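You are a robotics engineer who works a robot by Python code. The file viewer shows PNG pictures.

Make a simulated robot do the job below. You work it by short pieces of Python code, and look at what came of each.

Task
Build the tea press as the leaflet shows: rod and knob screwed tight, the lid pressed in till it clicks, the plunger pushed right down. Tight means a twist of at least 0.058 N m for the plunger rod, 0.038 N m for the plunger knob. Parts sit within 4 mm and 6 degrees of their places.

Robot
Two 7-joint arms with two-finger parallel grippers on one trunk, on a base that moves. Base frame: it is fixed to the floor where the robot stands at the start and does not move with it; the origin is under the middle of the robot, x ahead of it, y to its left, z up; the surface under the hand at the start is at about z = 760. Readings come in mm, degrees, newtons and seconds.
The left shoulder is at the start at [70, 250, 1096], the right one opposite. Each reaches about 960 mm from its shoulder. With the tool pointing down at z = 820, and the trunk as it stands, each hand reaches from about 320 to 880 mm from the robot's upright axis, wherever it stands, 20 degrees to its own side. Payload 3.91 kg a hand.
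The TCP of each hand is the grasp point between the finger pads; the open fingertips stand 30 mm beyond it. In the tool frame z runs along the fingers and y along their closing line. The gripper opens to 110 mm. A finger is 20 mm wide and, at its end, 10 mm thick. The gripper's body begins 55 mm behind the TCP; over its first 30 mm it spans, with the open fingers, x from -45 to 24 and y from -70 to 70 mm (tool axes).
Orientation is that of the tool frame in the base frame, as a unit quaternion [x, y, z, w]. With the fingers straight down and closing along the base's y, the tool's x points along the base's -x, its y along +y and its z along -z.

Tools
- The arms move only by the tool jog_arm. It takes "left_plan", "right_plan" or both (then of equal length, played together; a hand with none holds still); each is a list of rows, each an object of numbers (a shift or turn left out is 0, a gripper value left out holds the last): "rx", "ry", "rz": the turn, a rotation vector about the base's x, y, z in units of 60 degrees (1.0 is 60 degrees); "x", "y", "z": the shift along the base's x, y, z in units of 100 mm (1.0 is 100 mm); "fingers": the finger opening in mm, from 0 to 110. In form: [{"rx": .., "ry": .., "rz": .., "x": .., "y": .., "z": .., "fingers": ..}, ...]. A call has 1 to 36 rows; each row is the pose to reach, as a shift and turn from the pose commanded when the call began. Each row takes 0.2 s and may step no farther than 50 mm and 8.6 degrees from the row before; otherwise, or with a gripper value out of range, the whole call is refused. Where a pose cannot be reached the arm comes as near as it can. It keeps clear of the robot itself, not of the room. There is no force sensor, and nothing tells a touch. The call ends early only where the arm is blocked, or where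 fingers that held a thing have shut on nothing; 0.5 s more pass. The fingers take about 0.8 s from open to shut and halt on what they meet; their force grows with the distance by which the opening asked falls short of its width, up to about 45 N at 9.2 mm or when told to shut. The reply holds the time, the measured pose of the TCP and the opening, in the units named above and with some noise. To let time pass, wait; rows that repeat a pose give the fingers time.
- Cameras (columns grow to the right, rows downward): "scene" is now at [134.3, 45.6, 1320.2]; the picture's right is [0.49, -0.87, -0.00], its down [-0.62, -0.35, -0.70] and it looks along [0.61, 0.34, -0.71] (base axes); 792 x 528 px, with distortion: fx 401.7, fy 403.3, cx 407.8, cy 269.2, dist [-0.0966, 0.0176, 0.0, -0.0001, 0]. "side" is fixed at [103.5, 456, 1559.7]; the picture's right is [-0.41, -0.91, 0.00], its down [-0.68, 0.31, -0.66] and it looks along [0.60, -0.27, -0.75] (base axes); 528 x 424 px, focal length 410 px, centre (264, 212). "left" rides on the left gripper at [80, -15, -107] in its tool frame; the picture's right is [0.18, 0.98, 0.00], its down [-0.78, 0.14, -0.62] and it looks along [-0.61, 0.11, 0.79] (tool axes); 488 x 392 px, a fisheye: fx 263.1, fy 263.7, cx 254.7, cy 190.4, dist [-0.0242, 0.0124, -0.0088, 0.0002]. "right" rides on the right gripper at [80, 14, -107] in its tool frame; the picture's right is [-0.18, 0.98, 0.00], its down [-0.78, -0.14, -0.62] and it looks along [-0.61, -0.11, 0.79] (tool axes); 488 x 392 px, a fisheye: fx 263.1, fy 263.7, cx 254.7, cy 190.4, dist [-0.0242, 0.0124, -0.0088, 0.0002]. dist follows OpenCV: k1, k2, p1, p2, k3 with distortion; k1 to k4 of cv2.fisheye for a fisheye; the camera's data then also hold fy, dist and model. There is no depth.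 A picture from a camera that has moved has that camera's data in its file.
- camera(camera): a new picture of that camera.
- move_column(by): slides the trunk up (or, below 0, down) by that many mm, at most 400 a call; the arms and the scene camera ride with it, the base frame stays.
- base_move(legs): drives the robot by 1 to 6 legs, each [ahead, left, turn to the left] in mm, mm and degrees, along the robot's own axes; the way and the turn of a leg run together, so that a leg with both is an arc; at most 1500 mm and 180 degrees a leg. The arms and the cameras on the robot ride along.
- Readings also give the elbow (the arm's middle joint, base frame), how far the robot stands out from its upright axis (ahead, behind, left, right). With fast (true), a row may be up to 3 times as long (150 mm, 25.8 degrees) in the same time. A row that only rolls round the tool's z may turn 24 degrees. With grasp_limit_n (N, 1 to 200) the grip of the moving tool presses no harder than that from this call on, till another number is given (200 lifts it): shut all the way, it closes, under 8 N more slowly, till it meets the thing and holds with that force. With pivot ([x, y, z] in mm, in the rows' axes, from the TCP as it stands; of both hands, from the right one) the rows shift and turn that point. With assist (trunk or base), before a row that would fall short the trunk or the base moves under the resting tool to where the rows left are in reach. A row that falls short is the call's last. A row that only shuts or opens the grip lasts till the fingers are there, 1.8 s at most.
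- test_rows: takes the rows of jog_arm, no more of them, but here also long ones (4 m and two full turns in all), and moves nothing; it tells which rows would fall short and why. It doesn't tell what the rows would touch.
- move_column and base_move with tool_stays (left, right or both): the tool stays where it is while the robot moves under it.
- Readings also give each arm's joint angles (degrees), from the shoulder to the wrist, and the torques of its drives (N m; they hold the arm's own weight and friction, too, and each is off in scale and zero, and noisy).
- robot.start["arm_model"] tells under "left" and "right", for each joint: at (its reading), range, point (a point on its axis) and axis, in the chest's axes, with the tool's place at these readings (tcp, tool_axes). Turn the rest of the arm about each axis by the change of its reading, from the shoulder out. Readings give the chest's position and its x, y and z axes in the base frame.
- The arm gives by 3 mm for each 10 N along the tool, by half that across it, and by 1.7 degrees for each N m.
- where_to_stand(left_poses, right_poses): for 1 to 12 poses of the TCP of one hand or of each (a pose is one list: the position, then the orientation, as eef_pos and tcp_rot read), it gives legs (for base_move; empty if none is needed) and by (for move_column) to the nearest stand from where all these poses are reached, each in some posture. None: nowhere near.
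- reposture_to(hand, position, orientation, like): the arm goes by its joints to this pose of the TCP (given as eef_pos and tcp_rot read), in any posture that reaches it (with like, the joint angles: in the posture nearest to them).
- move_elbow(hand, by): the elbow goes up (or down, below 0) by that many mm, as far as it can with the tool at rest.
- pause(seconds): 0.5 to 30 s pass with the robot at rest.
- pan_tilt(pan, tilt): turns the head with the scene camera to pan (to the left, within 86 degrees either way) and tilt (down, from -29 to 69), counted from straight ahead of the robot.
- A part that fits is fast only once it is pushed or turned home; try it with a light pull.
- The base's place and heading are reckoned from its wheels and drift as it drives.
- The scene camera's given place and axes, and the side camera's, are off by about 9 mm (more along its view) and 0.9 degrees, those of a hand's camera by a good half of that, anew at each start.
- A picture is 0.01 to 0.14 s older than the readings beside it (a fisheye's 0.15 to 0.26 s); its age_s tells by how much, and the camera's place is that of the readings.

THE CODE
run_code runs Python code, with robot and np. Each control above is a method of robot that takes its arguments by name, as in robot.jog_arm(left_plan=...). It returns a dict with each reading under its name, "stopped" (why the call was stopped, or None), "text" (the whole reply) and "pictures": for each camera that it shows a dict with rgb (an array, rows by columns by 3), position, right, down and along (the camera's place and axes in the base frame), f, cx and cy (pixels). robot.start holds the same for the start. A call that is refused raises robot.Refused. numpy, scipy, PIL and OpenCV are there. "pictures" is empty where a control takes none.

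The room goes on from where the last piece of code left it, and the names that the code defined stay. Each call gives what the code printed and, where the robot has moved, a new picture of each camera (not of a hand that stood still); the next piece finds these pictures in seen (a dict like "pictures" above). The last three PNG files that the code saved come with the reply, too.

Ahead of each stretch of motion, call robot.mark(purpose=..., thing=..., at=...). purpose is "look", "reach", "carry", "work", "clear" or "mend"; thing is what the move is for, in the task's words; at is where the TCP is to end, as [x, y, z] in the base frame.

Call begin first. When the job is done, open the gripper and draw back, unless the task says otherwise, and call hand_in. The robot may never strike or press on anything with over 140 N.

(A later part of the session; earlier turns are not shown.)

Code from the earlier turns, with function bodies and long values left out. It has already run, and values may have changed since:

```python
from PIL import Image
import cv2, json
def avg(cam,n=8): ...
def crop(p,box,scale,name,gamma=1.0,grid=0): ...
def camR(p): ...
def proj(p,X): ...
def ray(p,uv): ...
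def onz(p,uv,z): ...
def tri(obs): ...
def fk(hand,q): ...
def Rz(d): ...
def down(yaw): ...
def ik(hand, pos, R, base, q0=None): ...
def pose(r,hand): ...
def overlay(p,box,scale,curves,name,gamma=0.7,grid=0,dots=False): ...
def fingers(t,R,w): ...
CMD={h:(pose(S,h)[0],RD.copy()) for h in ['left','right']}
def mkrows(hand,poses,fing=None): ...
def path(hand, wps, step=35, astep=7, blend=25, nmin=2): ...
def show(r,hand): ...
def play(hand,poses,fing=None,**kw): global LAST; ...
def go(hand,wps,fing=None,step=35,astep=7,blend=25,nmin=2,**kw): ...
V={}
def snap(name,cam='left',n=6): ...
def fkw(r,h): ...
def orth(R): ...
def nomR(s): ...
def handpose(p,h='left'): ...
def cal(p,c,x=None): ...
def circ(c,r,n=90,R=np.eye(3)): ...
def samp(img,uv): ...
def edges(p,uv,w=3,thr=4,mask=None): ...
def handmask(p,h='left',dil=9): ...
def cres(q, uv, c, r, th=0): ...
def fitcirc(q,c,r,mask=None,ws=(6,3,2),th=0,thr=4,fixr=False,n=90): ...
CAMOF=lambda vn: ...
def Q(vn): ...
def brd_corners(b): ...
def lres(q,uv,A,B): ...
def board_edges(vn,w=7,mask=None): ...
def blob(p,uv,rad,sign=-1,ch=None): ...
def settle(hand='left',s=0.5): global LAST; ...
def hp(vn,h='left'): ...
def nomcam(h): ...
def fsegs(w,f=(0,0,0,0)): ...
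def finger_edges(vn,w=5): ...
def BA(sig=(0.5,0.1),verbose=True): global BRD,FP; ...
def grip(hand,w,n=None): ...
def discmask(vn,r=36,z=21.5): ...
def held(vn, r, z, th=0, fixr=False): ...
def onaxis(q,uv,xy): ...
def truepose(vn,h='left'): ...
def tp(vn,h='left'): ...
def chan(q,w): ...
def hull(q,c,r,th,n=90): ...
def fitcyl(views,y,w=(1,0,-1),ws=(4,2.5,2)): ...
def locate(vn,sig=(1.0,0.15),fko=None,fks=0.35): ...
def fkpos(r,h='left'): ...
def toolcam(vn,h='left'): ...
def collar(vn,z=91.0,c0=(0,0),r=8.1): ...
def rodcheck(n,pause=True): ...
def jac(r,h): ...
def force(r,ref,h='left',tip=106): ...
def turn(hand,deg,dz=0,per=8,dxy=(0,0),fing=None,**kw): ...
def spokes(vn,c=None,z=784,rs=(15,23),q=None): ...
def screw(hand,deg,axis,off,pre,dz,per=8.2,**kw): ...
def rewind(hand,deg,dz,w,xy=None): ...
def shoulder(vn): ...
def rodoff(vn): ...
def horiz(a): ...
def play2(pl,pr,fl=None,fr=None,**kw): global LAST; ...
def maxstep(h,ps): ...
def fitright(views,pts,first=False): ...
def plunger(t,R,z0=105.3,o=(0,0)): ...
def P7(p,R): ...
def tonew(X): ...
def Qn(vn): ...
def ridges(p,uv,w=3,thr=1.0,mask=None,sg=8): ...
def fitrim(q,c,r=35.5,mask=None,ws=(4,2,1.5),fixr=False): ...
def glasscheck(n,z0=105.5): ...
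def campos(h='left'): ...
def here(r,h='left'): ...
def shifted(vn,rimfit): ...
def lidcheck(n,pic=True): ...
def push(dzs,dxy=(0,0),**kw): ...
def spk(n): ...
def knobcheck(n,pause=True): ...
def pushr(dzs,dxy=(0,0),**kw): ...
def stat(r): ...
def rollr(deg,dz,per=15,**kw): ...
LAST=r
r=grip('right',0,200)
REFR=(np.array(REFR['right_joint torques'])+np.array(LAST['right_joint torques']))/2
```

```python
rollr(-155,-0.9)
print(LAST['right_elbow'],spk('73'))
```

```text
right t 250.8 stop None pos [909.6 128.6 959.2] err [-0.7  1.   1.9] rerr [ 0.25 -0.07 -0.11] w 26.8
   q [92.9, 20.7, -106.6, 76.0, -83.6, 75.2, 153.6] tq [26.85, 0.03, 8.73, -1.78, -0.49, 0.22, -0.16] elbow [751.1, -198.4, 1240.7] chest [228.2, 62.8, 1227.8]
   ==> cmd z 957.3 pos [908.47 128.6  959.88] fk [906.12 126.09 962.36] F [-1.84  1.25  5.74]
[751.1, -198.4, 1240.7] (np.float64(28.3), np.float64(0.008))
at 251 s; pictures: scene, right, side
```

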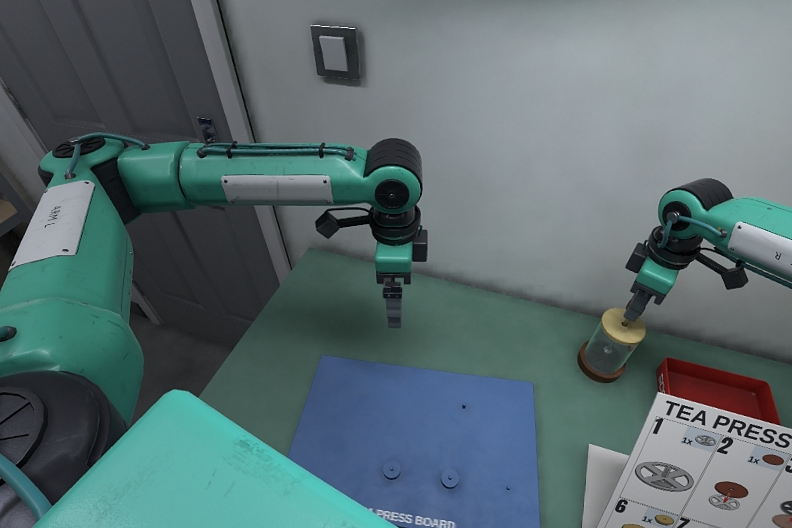

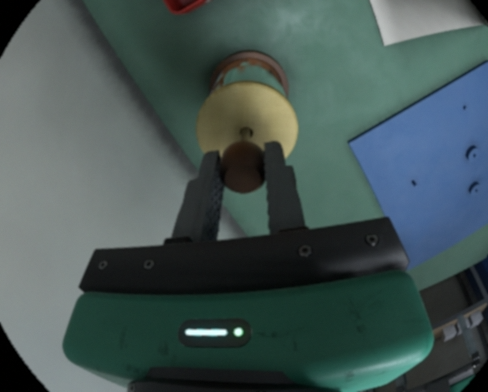

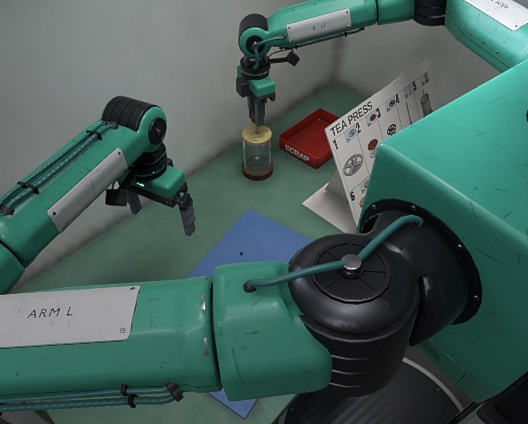

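```python
ims=[crop(V[s],(570,295,660,390),6,None,0.7,10) for s in ('s70','s72','s73')]
Image.fromarray(np.hstack(ims)).save('a.png')
for s in ('s70','s72','s73'):
    q=Q(s)
    m=np.zeros(V[s]['rgb'].shape[:2],np.uint8); cv2.rectangle(m,(618,285),(660,324),1,-1)
    try:
        c,rr,e,er=fitcirc(q,[908.6,126.8,888.5],38.8,m,ws=(3,2,1.5),th=5); print(s,c,rr,er,len(e), spokes(s,c[:2],788.5,(15,24),q))
    except Exception as ex: print(ex)
```

```text
s70 [910.31 128.44 888.5 ] 37.77779779856357 0.1677401026168236 31 (np.float64(41.6), np.float64(0.005))
s72 [911.55 128.69 888.5 ] 37.98535286653785 0.2888602891219474 48 (np.float64(39.9), np.float64(0.005))
s73 [911.6  130.21 888.5 ] 37.87861310278786 0.22757830841109308 66 (np.float64(34.4), np.float64(0.005))
at 251 s; pictures: a.png
```

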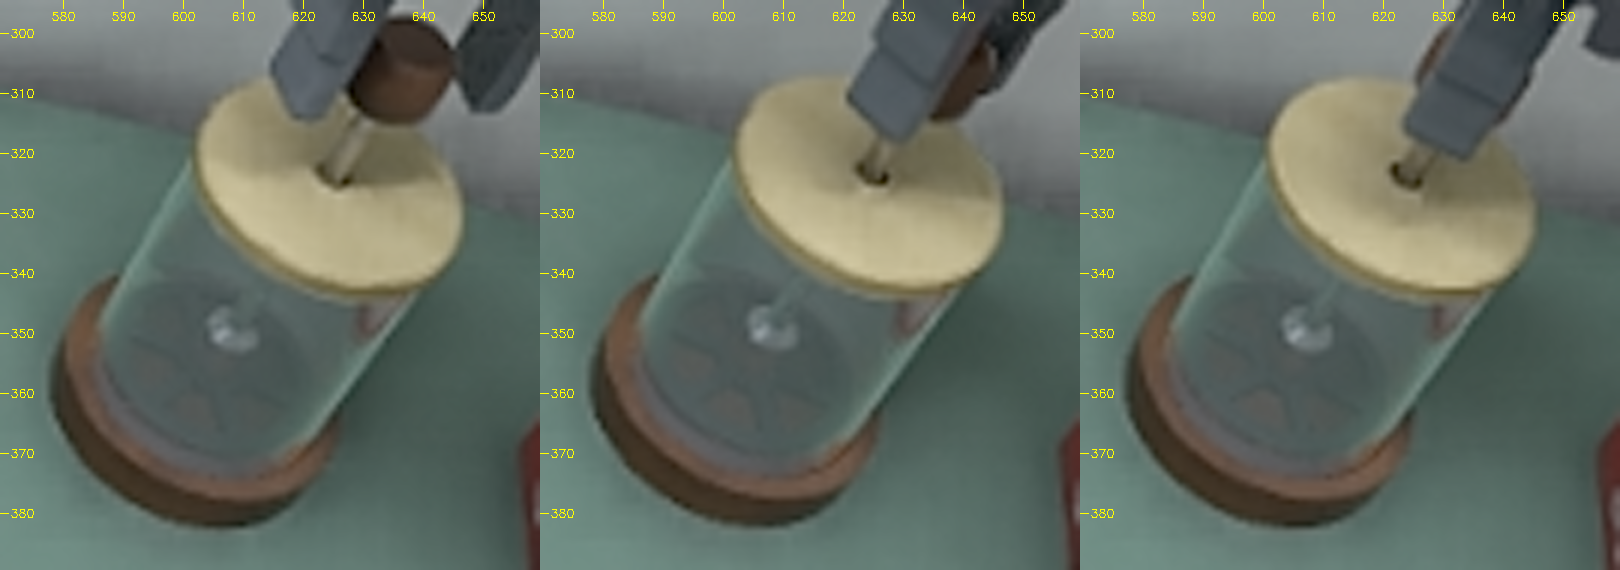

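```python
def regrip(deg,dz,xy):
    t0,R0=CMD['right']; t1=t0+[0,0,dz]; t2=np.r_[xy,t1[2]]; n=int(np.ceil(deg/22))
    ps=[(t1,R0),(t2,R0),(t2,R0)]+[(t2,Rz(deg*k/n)@R0) for k in range(1,n+1)]
    r=play('right',ps,42); return r
robot.mark(purpose='work',thing='plunger knob',at=[909,128,959])
r=rewind('right',310,2.3,42,xy=[910.0,128.3]); T0=np.array(r['right_joint torques']); print(spk('74'))
r=grip('right',0,200); REFR=(T0+np.array(r['right_joint torques']))/2; stat(r)
AX=np.array([910.0,128.0])
rollr(-150,-2.8)
print(LAST['right_elbow'],spk('75'))
```

```text
right t 254.6 stop None pos [908.7 128.7 959.1] err [-1.3  0.4 -0.5] rerr [-0.06 -0.15  0.16] w 41.4
   q [89.0, 21.5, -99.7, 76.3, -89.0, 79.9, -155.9] tq [29.94, -1.26, 11.25, -0.81, 0.1, 0.14, -0.15] elbow [750.2, -203.3, 1214.2] chest [229.6, 63.5, 1225.7]
(np.float64(28.8), np.float64(0.007))
right t 255.1 stop None pos [908.6 128.8 959.2] err [-1.4  0.5 -0.4] rerr [-0.32 -0.13  0.16] w 26.7
   q [89.0, 21.4, -99.7, 76.2, -88.9, 80.0, -156.0] tq [29.5, -1.62, 11.63, -1.1, -0.01, -0.01, -0.21] elbow [750.0, -201.7, 1217.1] chest [229.5, 63.4, 1225.7]
   ==> cmd z 959.6 pos [908.48 128.6  959.81] fk [905.59 127.81 962.38] F [-0.33 -0.28  0.14]
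right t 257.9 stop None pos [907.8 129.4 958.9] err [-2.2  1.4  2.1] rerr [ 0.18  0.14 -0.26] w 26.7
   q [90.6, 21.3, -102.0, 76.0, -86.4, 78.5, -6.2] tq [27.5, -0.68, 9.58, -0.55, -0.08, 0.01, -0.15] elbow [747.5, -201.7, 1223.1] chest [228.0, 63.2, 1221.9]
   ==> cmd z 956.8 pos [907.95 129.23 959.26] fk [904.96 126.98 961.07] F [-0.61  0.1   4.52]
[747.5, -201.7, 1223.1] (np.float64(27.9), np.float64(0.009))
at 258 s; pictures: scene, right, side
```

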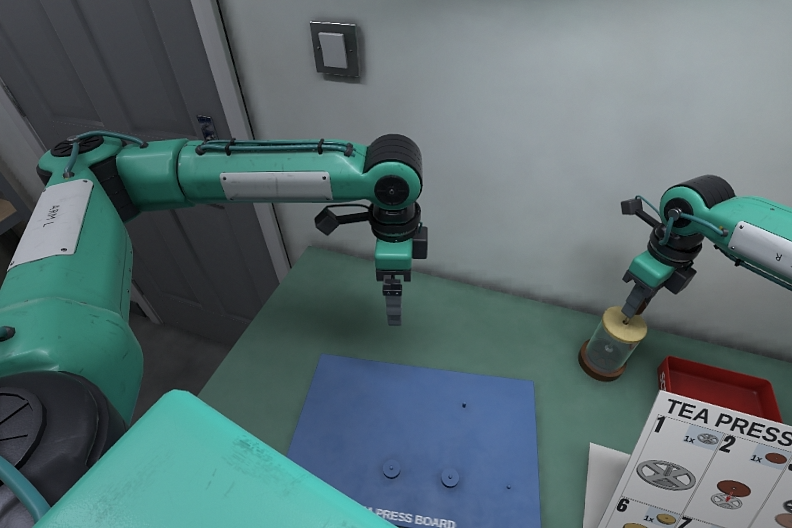

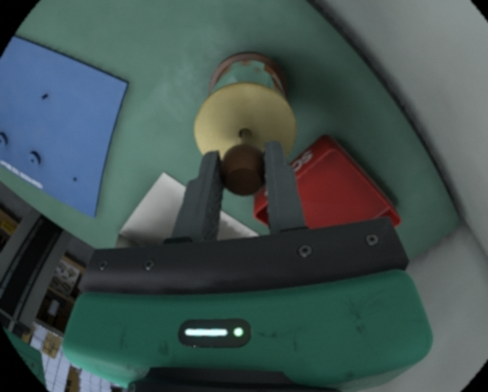

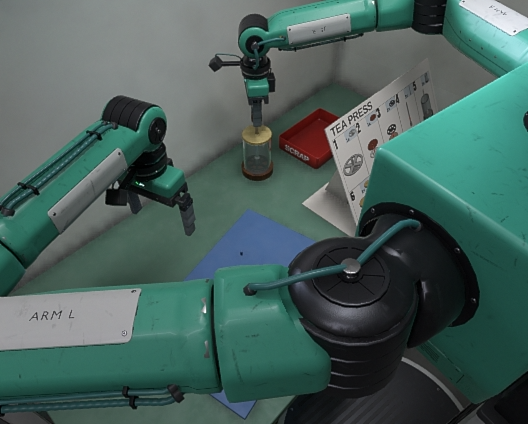

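```python
AX=np.array([910.2,127.6])
rollr(-160,-0.9)
print(LAST['right_elbow'],spk('76'))
```

```text
right t 260.7 stop None pos [908.2 129.5 958.5] err [-2.   1.9  2.6] rerr [-0.08 -0.08 -0.11] w 26.7
   q [92.6, 20.6, -106.0, 75.7, -84.0, 75.7, 153.5] tq [26.06, -0.63, 9.86, -1.93, -0.28, -0.26, -0.13] elbow [750.3, -196.3, 1238.5] chest [228.5, 64.2, 1227.3]
   ==> cmd z 955.9 pos [908.73 129.09 959.29] fk [907.4  128.28 962.78] F [-2.23 -0.66  6.06]
[750.3, -196.3, 1238.5] (np.float64(27.5), np.float64(0.009))
at 261 s; pictures: scene, right, side
```

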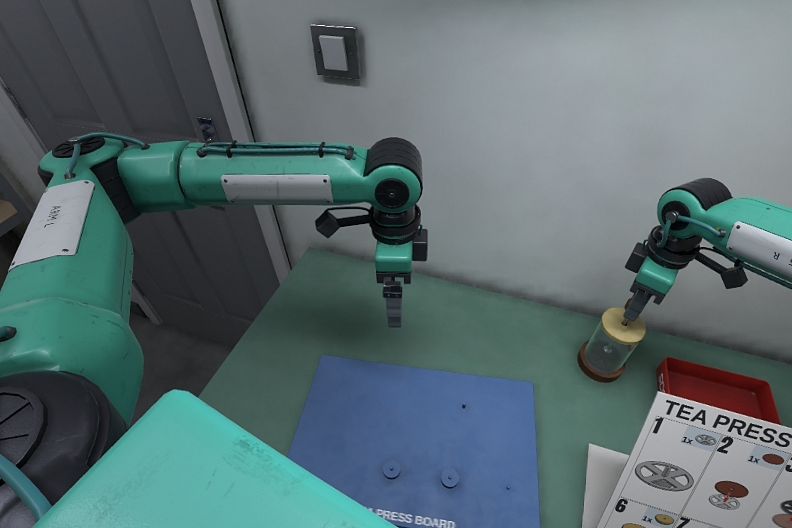

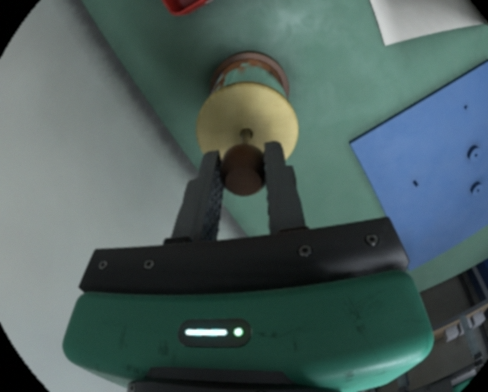

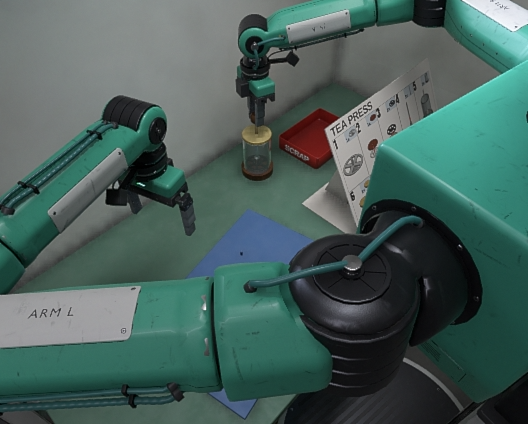

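```python
robot.mark(purpose='work',thing='plunger knob',at=[909,129,957])
r=rewind('right',310,2.3,42,xy=[910.2,128.8]); T0=np.array(r['right_joint torques']); print(spk('77'))
ims=[crop(V[s],(595,285,660,350),9,None,0.7,10) for s in ('s70','s74','s77')]
Image.fromarray(np.hstack(ims)).save('a.png')
```

```text
right t 264.7 stop None pos [910.3 128.7 958.5] err [ 0.1 -0.1  0.3] rerr [-0.02 -0.26  0.05] w 41.7
   q [88.9, 21.3, -100.3, 75.8, -88.8, 79.2, -156.3] tq [29.72, -1.24, 11.29, -0.73, 0.1, 0.12, -0.16] elbow [751.6, -202.1, 1218.9] chest [230.0, 63.5, 1229.6]
(np.float64(28.0), np.float64(0.008))
at 265 s; pictures: scene, right, side, a.png
```

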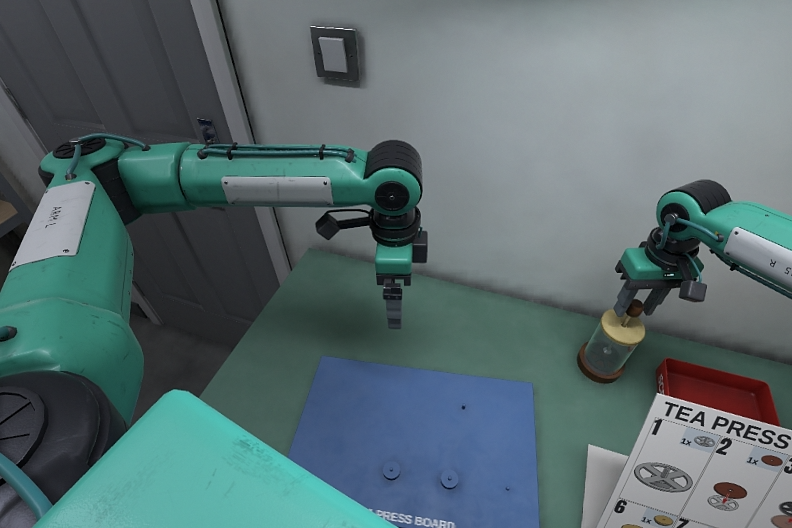

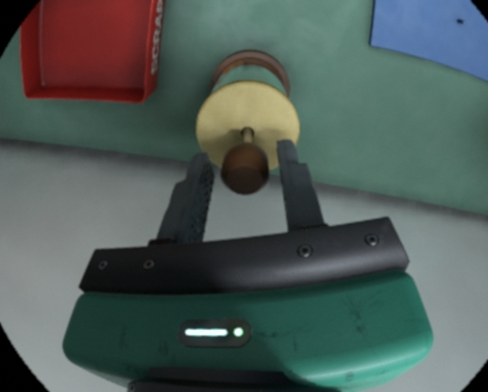

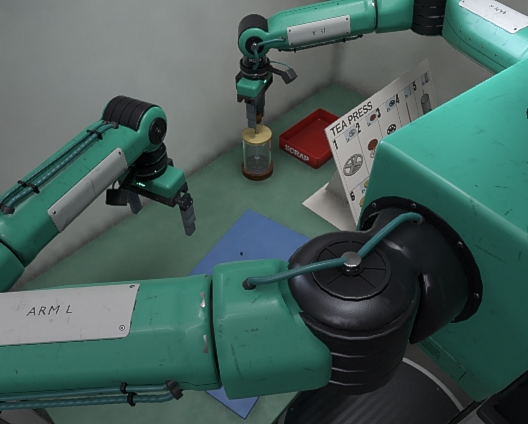

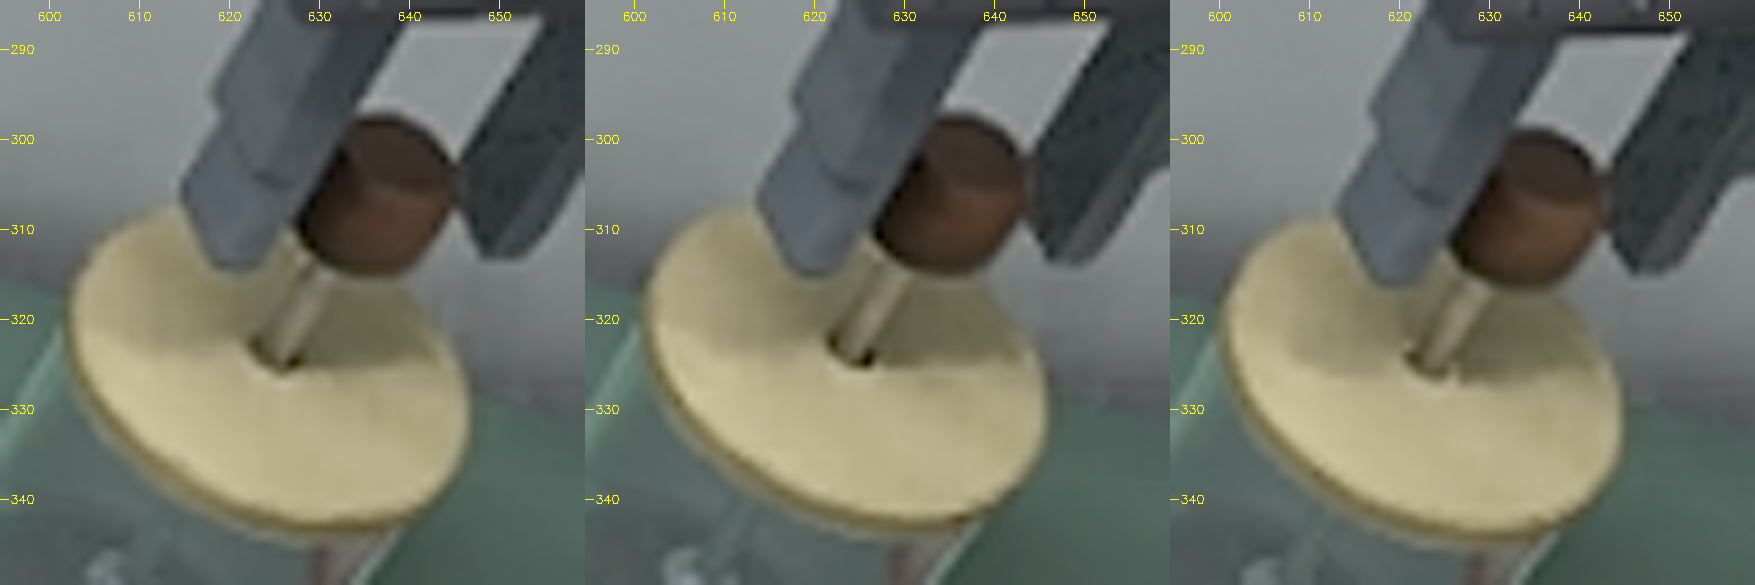

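```python
r=grip('right',0,200); REFR=(T0+np.array(r['right_joint torques']))/2; stat(r)
AX=np.array([910.2,128.6])
rollr(-150,-2.8)
print(LAST['right_elbow'],spk('78'))
```

```text
right t 265.9 stop None pos [910.3 127.8 956.8] err [ 0.1 -1.  -1.4] rerr [-0.08 -0.4   0.16] w 27.0
   q [88.8, 21.5, -100.3, 76.1, -89.0, 78.9, -156.2] tq [30.07, -0.41, 11.04, -0.26, -0.11, 0.05, -0.12] elbow [748.4, -203.2, 1220.1] chest [230.0, 63.7, 1229.7]
   ==> cmd z 958.2 pos [910.04 127.54 957.48] fk [907.53 127.18 960.37] F [-0.45  0.07  0.15]
right t 268.5 stop None pos [910.3 128.2 956.3] err [ 0.1 -0.4  0.9] rerr [-0.18  0.44  0.06] w 27.0
   q [89.7, 21.0, -101.5, 75.3, -87.0, 78.8, -6.7] tq [27.63, -1.18, 9.57, -0.52, -0.15, 0.01, -0.12] elbow [748.5, -200.8, 1218.9] chest [227.7, 64.1, 1228.0]
   ==> cmd z 955.4 pos [909.94 129.03 957.21] fk [905.35 128.54 961.  ] F [-0.62 -0.18  4.31]
[748.5, -200.8, 1218.9] (np.float64(4.5), np.float64(0.006))
at 269 s; pictures: scene, right, side
```

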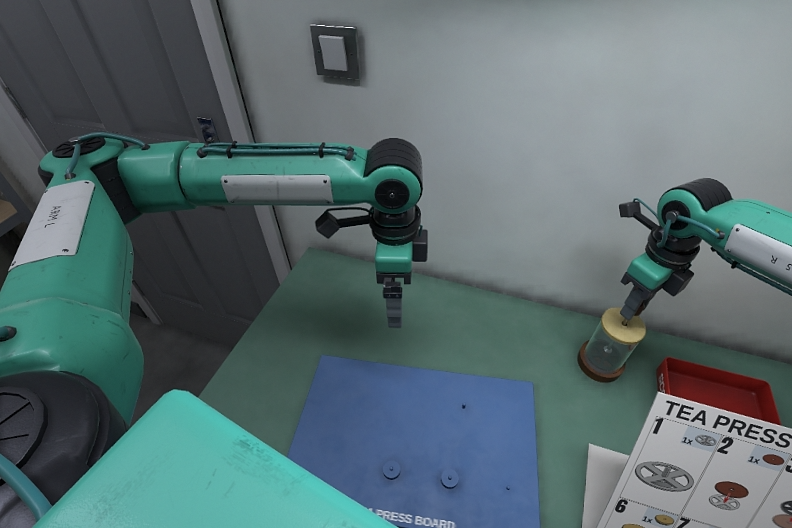

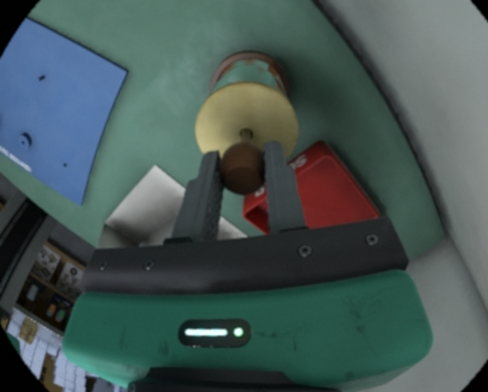

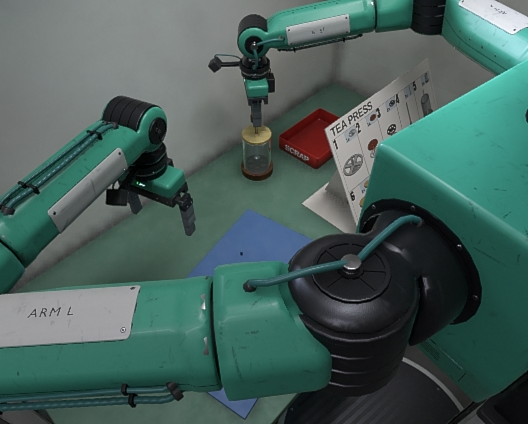

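```python
def spk2(n):
    s='s%s'%n; snap(s,'scene',10); return spokes(s,[908.8,129.0],788.5,(15,24),Q(s)),spokes(s,[907.8,126.6],788.5,(15,24),Q(s))
def tq7(n=40):
    v=np.array([robot.camera(camera='side').get('right_joint torques',[np.nan]*7) for _ in range(n)]); return v.mean(0).round(3)
print('before',spk2('79'),tq7())
robot.mark(purpose='work',thing='plunger knob',at=[910,129,956])
pushr([-3,-6,-8.5])
print('pressed',spk2('80'),tq7())
rollr(-40,0,per=9)
print('turned 40',spk2('81'),tq7())
```

```text
before ((np.float64(8.5), np.float64(0.009)), (np.float64(4.2), np.float64(0.006))) [nan nan nan nan nan nan nan]
right t 269.3 stop None pos [910.5 130.4 956.3] err [0.3 1.8 9.4] rerr [-0.05  0.25 -0.01] w 27.0
   q [89.6, 20.8, -101.5, 74.8, -87.2, 78.7, -6.8] tq [17.65, -2.4, 5.2, -0.53, -0.15, -0.7, -0.19] elbow [749.2, -198.8, 1220.0] chest [226.3, 63.1, 1226.9]
   ==> cmd z 946.9 pos [910.39 130.05 957.22] fk [906.89 128.02 960.24] F [-1.95 -3.21 20.21]
pressed ((np.float64(8.4), np.float64(0.01)), (np.float64(4.1), np.float64(0.007))) [nan nan nan nan nan nan nan]
right t 270.7 stop None pos [910.  129.7 953.3] err [-0.2  1.1  6.4] rerr [ 0.33  0.1  -0.03] w 26.5
   q [90.2, 20.9, -102.7, 75.3, -86.6, 77.3, 33.3] tq [22.11, -1.35, 6.92, -0.54, -0.03, -0.21, -0.05] elbow [748.3, -199.4, 1223.9] chest [226.4, 62.6, 1226.3]
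   ==> cmd z 946.9 pos [909.74 129.55 953.72] fk [906.09 128.2  957.8 ] F [-0.77 -1.3  12.97]
turned 40 ((np.float64(55.3), np.float64(0.008)), (np.float64(50.3), np.float64(0.006))) [nan nan nan nan nan nan nan]
at 271 s; pictures: scene, right, side
```

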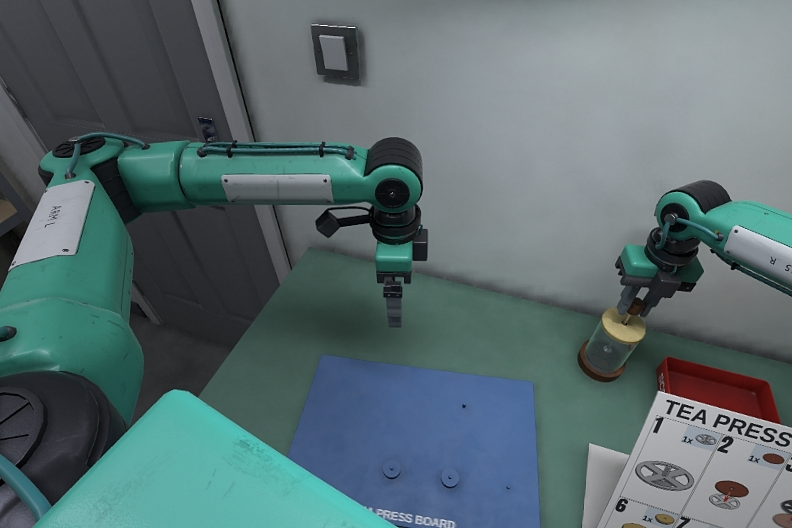

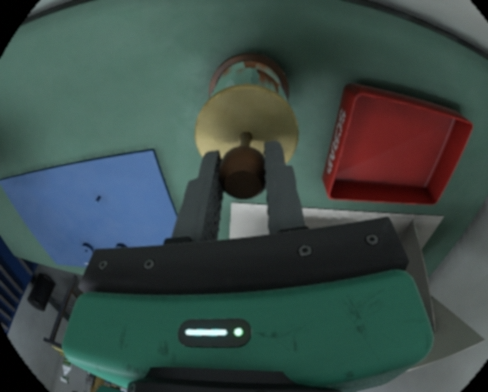

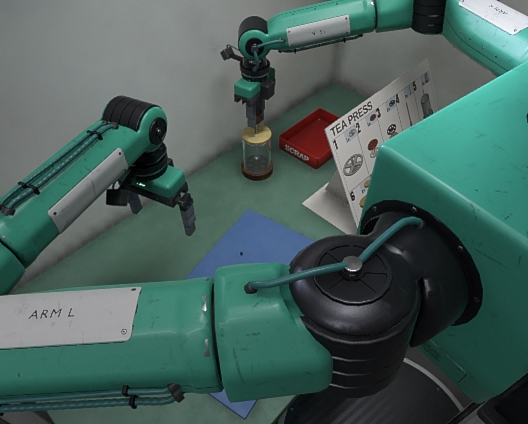

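```python
ims=[crop(V[s],(575,280,660,390),7,None,0.7,10) for s in ('s77','s80','s81')]
Image.fromarray(np.hstack(ims)).save('a.png')
snap('r81','right'); 
Image.fromarray(np.hstack([crop(V[v],(185,60,305,220),5,None,0.7,10) for v in ('r71','r81')])).save('b.png')
```

```text
at 271 s; pictures: a.png, b.png
```

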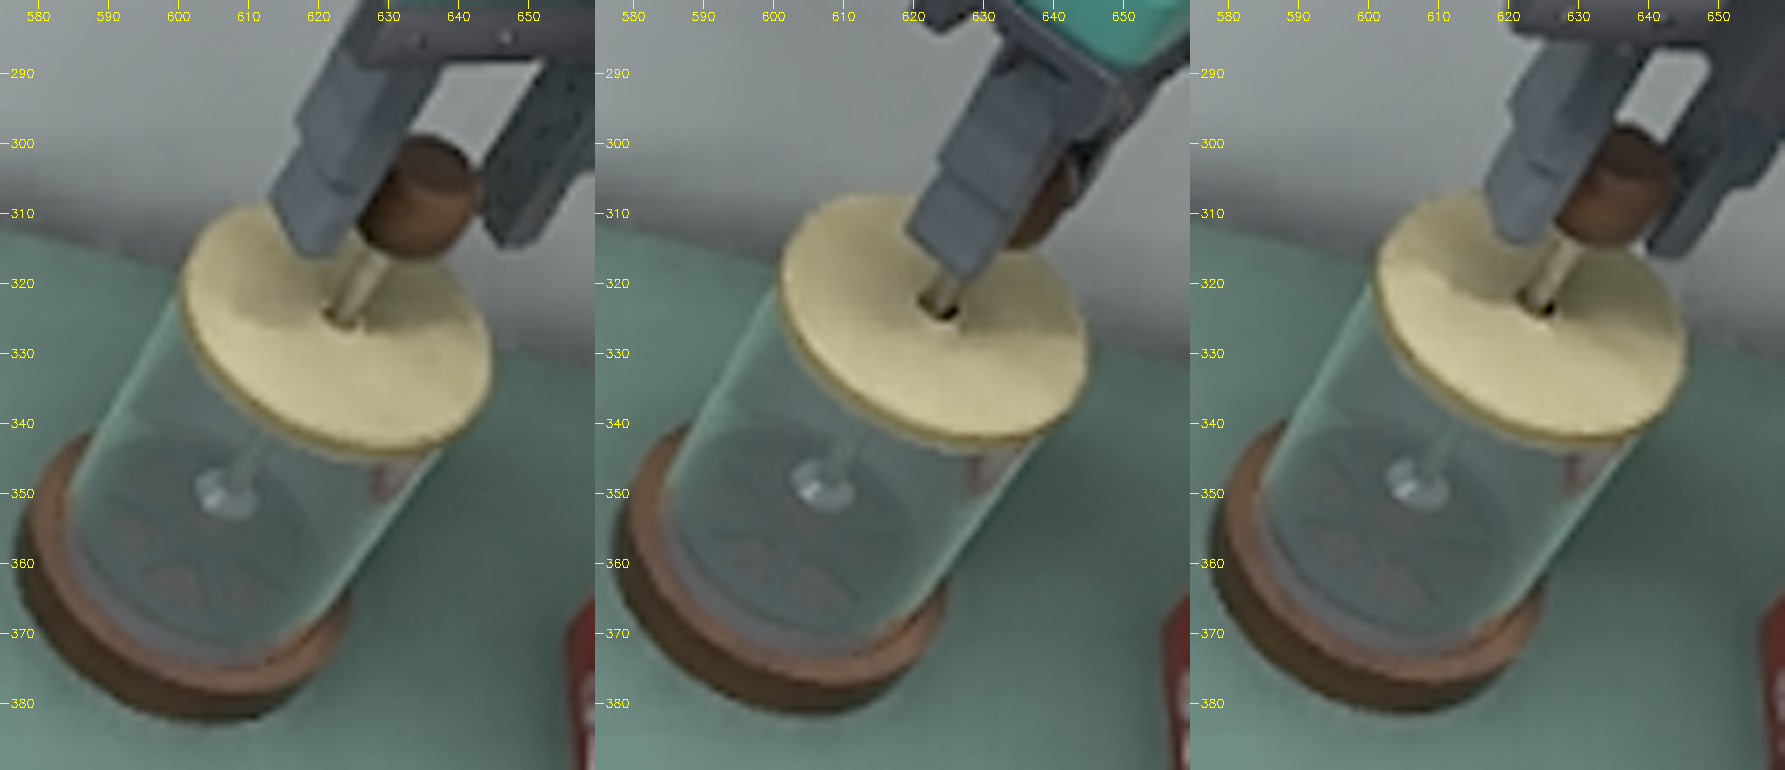

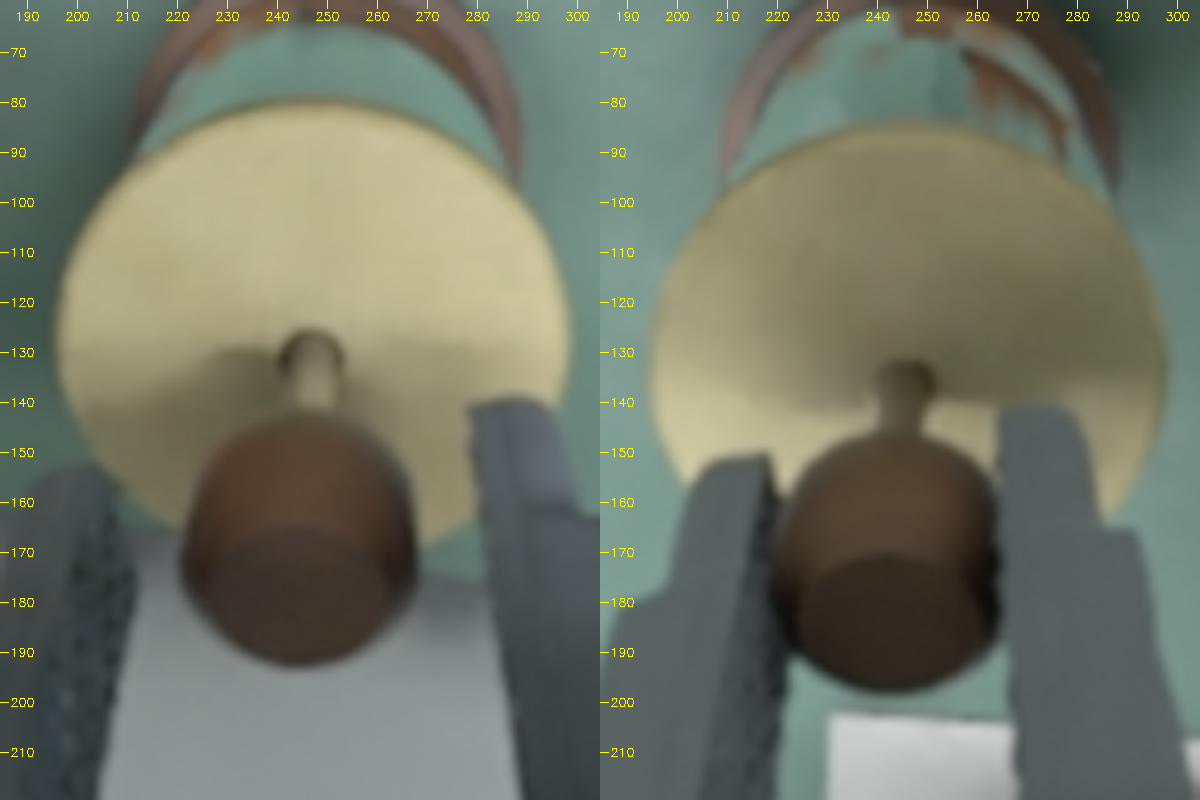

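```python
robot.mark(purpose='work',thing='plunger knob',at=[910,129,953])
AX=np.array([910.2,128.0])
pushr([-3,-5.5],dxy=(0,-0.6))
print('pressed',spk2('82'))
rollr(-33,0,per=9)
print('turned 33',spk2('83'))
```

```text
right t 271.5 stop None pos [909.4 131.5 952.3] err [-0.8  3.5 10.9] rerr [ 0.14 -0.08 -0.17] w 26.8
   q [89.9, 20.7, -102.8, 74.8, -86.6, 77.4, 33.3] tq [16.6, -1.5, 4.32, -0.89, -0.18, -0.12, -0.21] elbow [749.7, -200.1, 1220.9] chest [225.9, 63.8, 1226.1]
   ==> cmd z 941.4 pos [910.24 130.62 952.51] fk [906.52 128.74 954.56] F [-1.15 -0.82 20.97]
pressed ((np.float64(55.9), np.float64(0.008)), (np.float64(50.4), np.float64(0.005)))
right t 272.6 stop None pos [909.4 131.2 952.3] err [-0.8  3.2 10.9] rerr [ 0.23 -0.23  0.03] w 26.3
   q [90.0, 20.8, -102.9, 75.1, -86.7, 77.2, 66.1] tq [16.7, -1.41, 4.33, -0.75, 0.07, 0.04, -0.03] elbow [749.6, -199.0, 1221.2] chest [226.1, 64.0, 1225.9]
   ==> cmd z 941.4 pos [910.   130.61 952.28] fk [906.15 128.87 954.54] F [-0.   -0.5  20.35]
turned 33 ((np.float64(24.2), np.float64(0.01)), (np.float64(20.4), np.float64(0.007)))
at 273 s; pictures: scene, right, side
```

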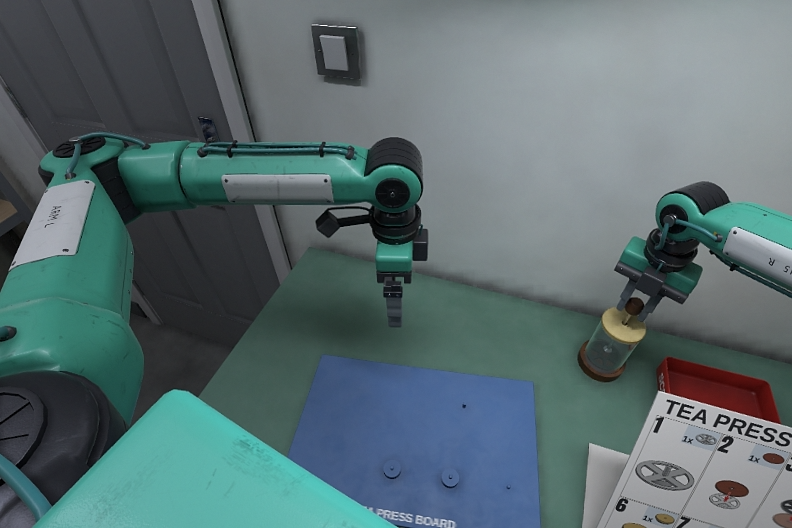

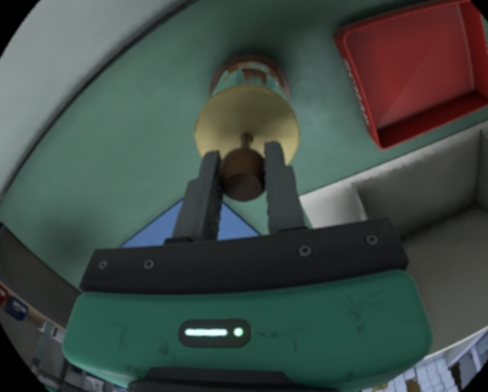

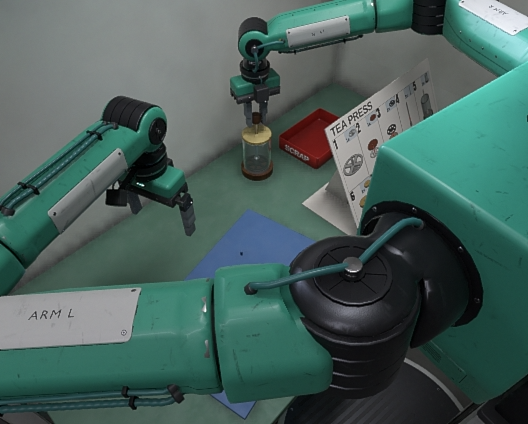

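```python
v=[]
for k in range(6):
    LAST=robot.pause(seconds=0.5); v.append(LAST['right_joint torques'])
v=np.array(v); print(v[:,6],v.mean(0).round(3))
base=np.array([-0.15,-0.11,-0.16,-0.11,-0.12,-0.19,-0.11,-0.19,-0.16,-0.15,-0.21,-0.15,-0.13,-0.16,-0.12,-0.12]); print('baseline',base.mean(),base.std())
print('twist',v[:,6].mean()-base.mean()); stat(LAST)
```

```text
[-0.07 -0.1  -0.14 -0.14 -0.16 -0.11] [17.11 -0.99  4.33 -0.33 -0.01 -0.05 -0.12]
baseline -0.14625000000000002 0.030388114452858044
twist 0.02625000000000001
   ==> cmd z 941.4 pos [909.73 129.96 952.37] fk [906.38 129.11 954.52] F [-0.36 -0.58 20.38]
at 276 s; pictures: scene, side
```

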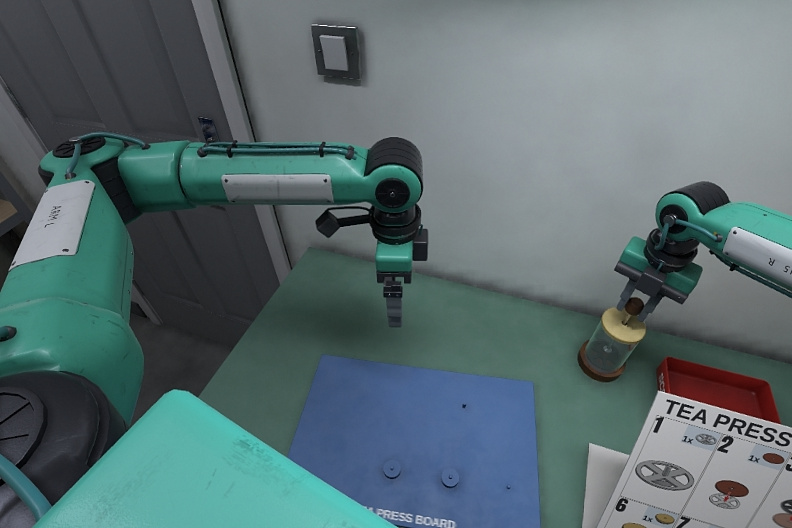

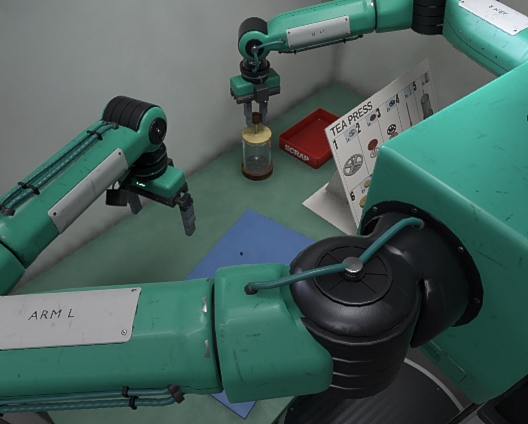

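```python
print(list(V.keys()))
ks=[k for k in V if k.startswith('s')][:6]
ims=[V[k]['rgb'] for k in ks]
Image.fromarray(np.vstack([np.hstack(ims[:2]),np.hstack(ims[2:4]),np.hstack(ims[4:6])]).astype(np.uint8)).save('a.png'); print(ks)
```

```text
['l0', 'l1', 'l2', 's2', 'd2', 's0', 'd0', 'l2old', 'l3', 'l4', 'l5', 's5', 'd5', 'l6', 's6', 'l7', 's7', 'l8', 's8', 'l9', 'l10', 's10', 'l11', 'l12', 's12', 'l13', 's13', 'l14', 's14', 'd14', 'l15', 'l16', 's16', 'd16', 'l17', 's17', 'l18', 's18', 'l19', 's19', 'l20', 's20', 'l21', 's21', 's22', 'd22', 'l22', 's23', 'd23', 'l24', 's24', 's25', 'd25', 'l25', 'd26', 'l27', 's27', 's28', 'd28', 'l28', 'd29_0', 'd29_1', 'd29_2', 'l30', 's30', 's31', 'd31', 'l31', 'd32_0', 'd32_1', 'l33', 's33', 'd34_0', 'l34_0', 'l35', 's35', 'l36', 's36', 'd36', 'l37', 'r37', 's37', 'd37', 'r0', 'l38', 'r38', 's38', 'l39', 'r39', 's39', 'l40', 'r40', 's40', 'l41', 'r42', 'l42', 's42', 'd42', 'r43', 'r44', 's44', 'd44', 'l44', 'l45', 'r45', 's45', 'd45', 'l46', 's46', 'r46', 'd46', 'l47', 's47', 'd47', 'l48', 's48', 'd48', 'l49', 's49', 'd49', 'r49', 'l50', 's50', 'd50', 'r50', 'l51', 's51', 'd51', 'l52', 'l53', 's53', 'd53', 'l54', 's54', 'd54', 'l55', 's55', 'd55', 'l56', 's56', 'd56', 'r56', 'l57', 's57', 'd57', 'r57', 'l58', 's58', 'l59_0', 'l59_1', 'l59_2', 'l59_3', 's60', 's61', 'l61', 's62', 's63', 'l63', 's64', 'd64', 'r64', 's64b', 'r65', 's65', 'd65', 'r66', 's66', 'd66', 'r67', 's67', 'd67', 's68', 's69', 'r69', 'd69', 's70', 'r71', 's71', 'd71', 's72', 's73', 's74', 's75', 's76', 's77', 's78', 's79', 's80', 's81', 'r81', 's82', 's83']
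['s2', 's0', 's5', 's6', 's7', 's8']
at 276 s; pictures: a.png
```

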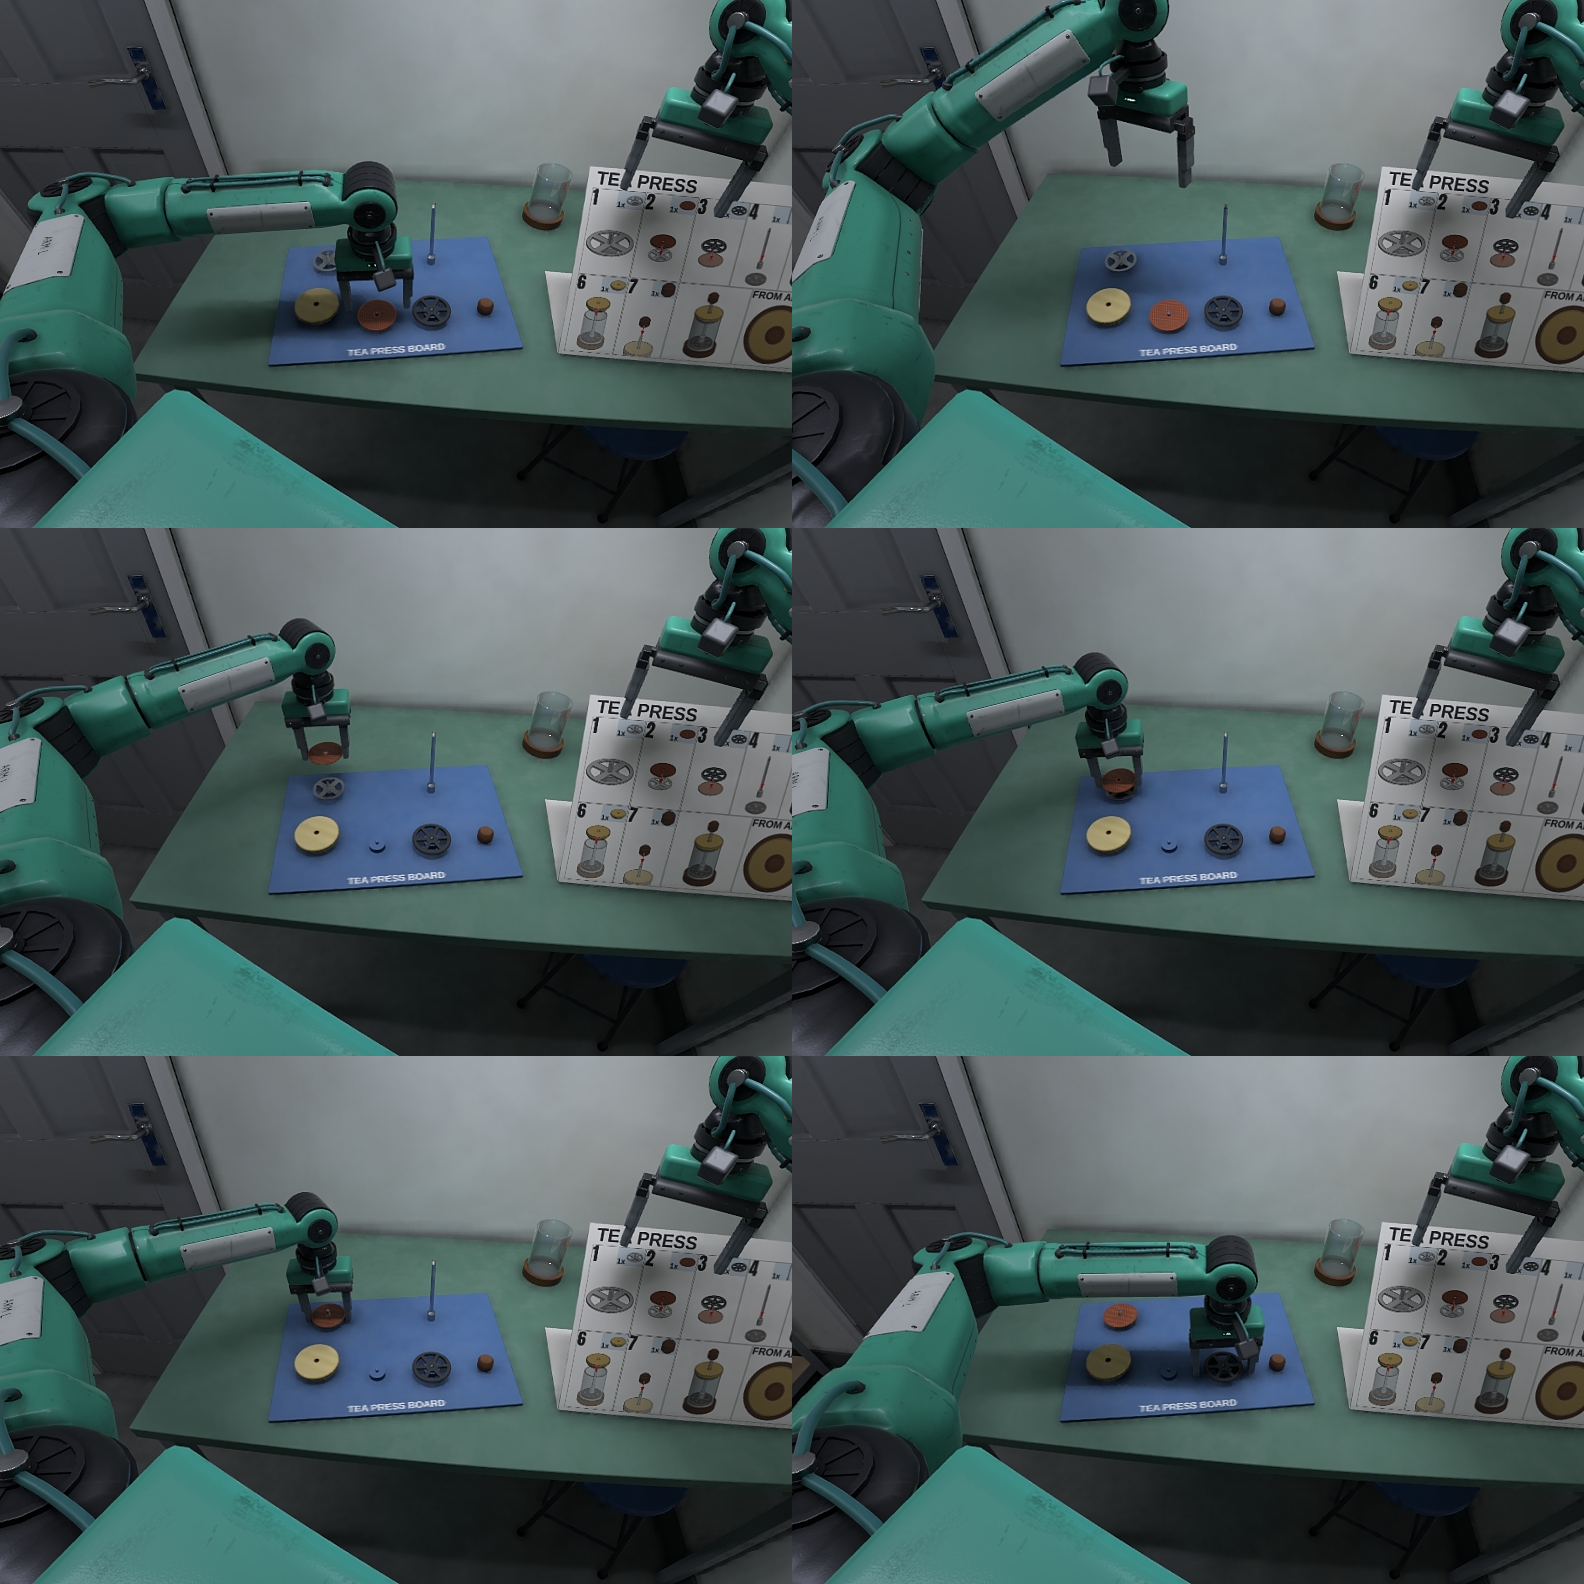

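```python
robot.mark(purpose='clear',thing='plunger knob',at=[860,110,1110])
t0,R0=CMD['right']
r=play('right',[(t0+[0,0.4,5],R0),(t0+[0,0.8,9.5],R0)])
r=grip('right',70,200)
t1,R0=CMD['right']
r=go('right',[(t1+[0,0,80],R0),(np.array([860,110,1110.]),R0)],110,step=28)
print(r['right_elbow'])
snap('s84','scene',10); snap('d84','side',10)
a=crop(V['s84'],(565,275,665,395),7,None,0.7,10); b=crop(V['d84'],(225,100,295,184),10,None,0.7,10)
Image.fromarray(np.hstack([a,b])).save('a.png')
Image.fromarray(np.hstack([crop(V[k],(150,40,450,300),3,None,0.7,50) for k in ('d0','d84')])).save('b.png')
```

```text
right t 276.2 stop None pos [909.5 131.2 952.4] err [-0.7  2.4  1.5] rerr [ 0.23  0.   -0.08] w 26.3
   q [90.2, 21.0, -102.9, 75.6, -86.7, 77.3, 66.7] tq [27.88, -0.26, 9.95, -0.28, 0.22, 0.39, -0.12] elbow [751.8, -196.8, 1224.7] chest [228.3, 63.7, 1225.5]
right t 277.0 stop None pos [910.  128.7 950.1] err [-0.2 -0.1 -0.8] rerr [ 0.11  0.57 -0.2 ] w 69.6
   q [90.0, 21.1, -102.8, 75.4, -86.3, 77.5, 66.5] tq [30.23, -0.31, 11.47, -0.97, 0.08, 0.11, -0.16] elbow [747.9, -201.2, 1223.0] chest [228.6, 63.7, 1225.8]
right t 279.4 stop None pos [ 860.7  109.2 1110.9] err [ 0.7 -0.8  0.9] rerr [-0.    0.46 -0.08] w 109.6
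   q [103.1, 27.0, -97.6, 88.3, -78.0, 88.6, 72.9] tq [28.0, -1.59, 11.82, -1.78, 0.03, 0.16, -0.11] elbow [735.1, -243.0, 1308.5] chest [228.1, 62.9, 1225.9]
[735.1, -243.0, 1308.5]
at 279 s; pictures: scene, right, side, a.png, b.png
```

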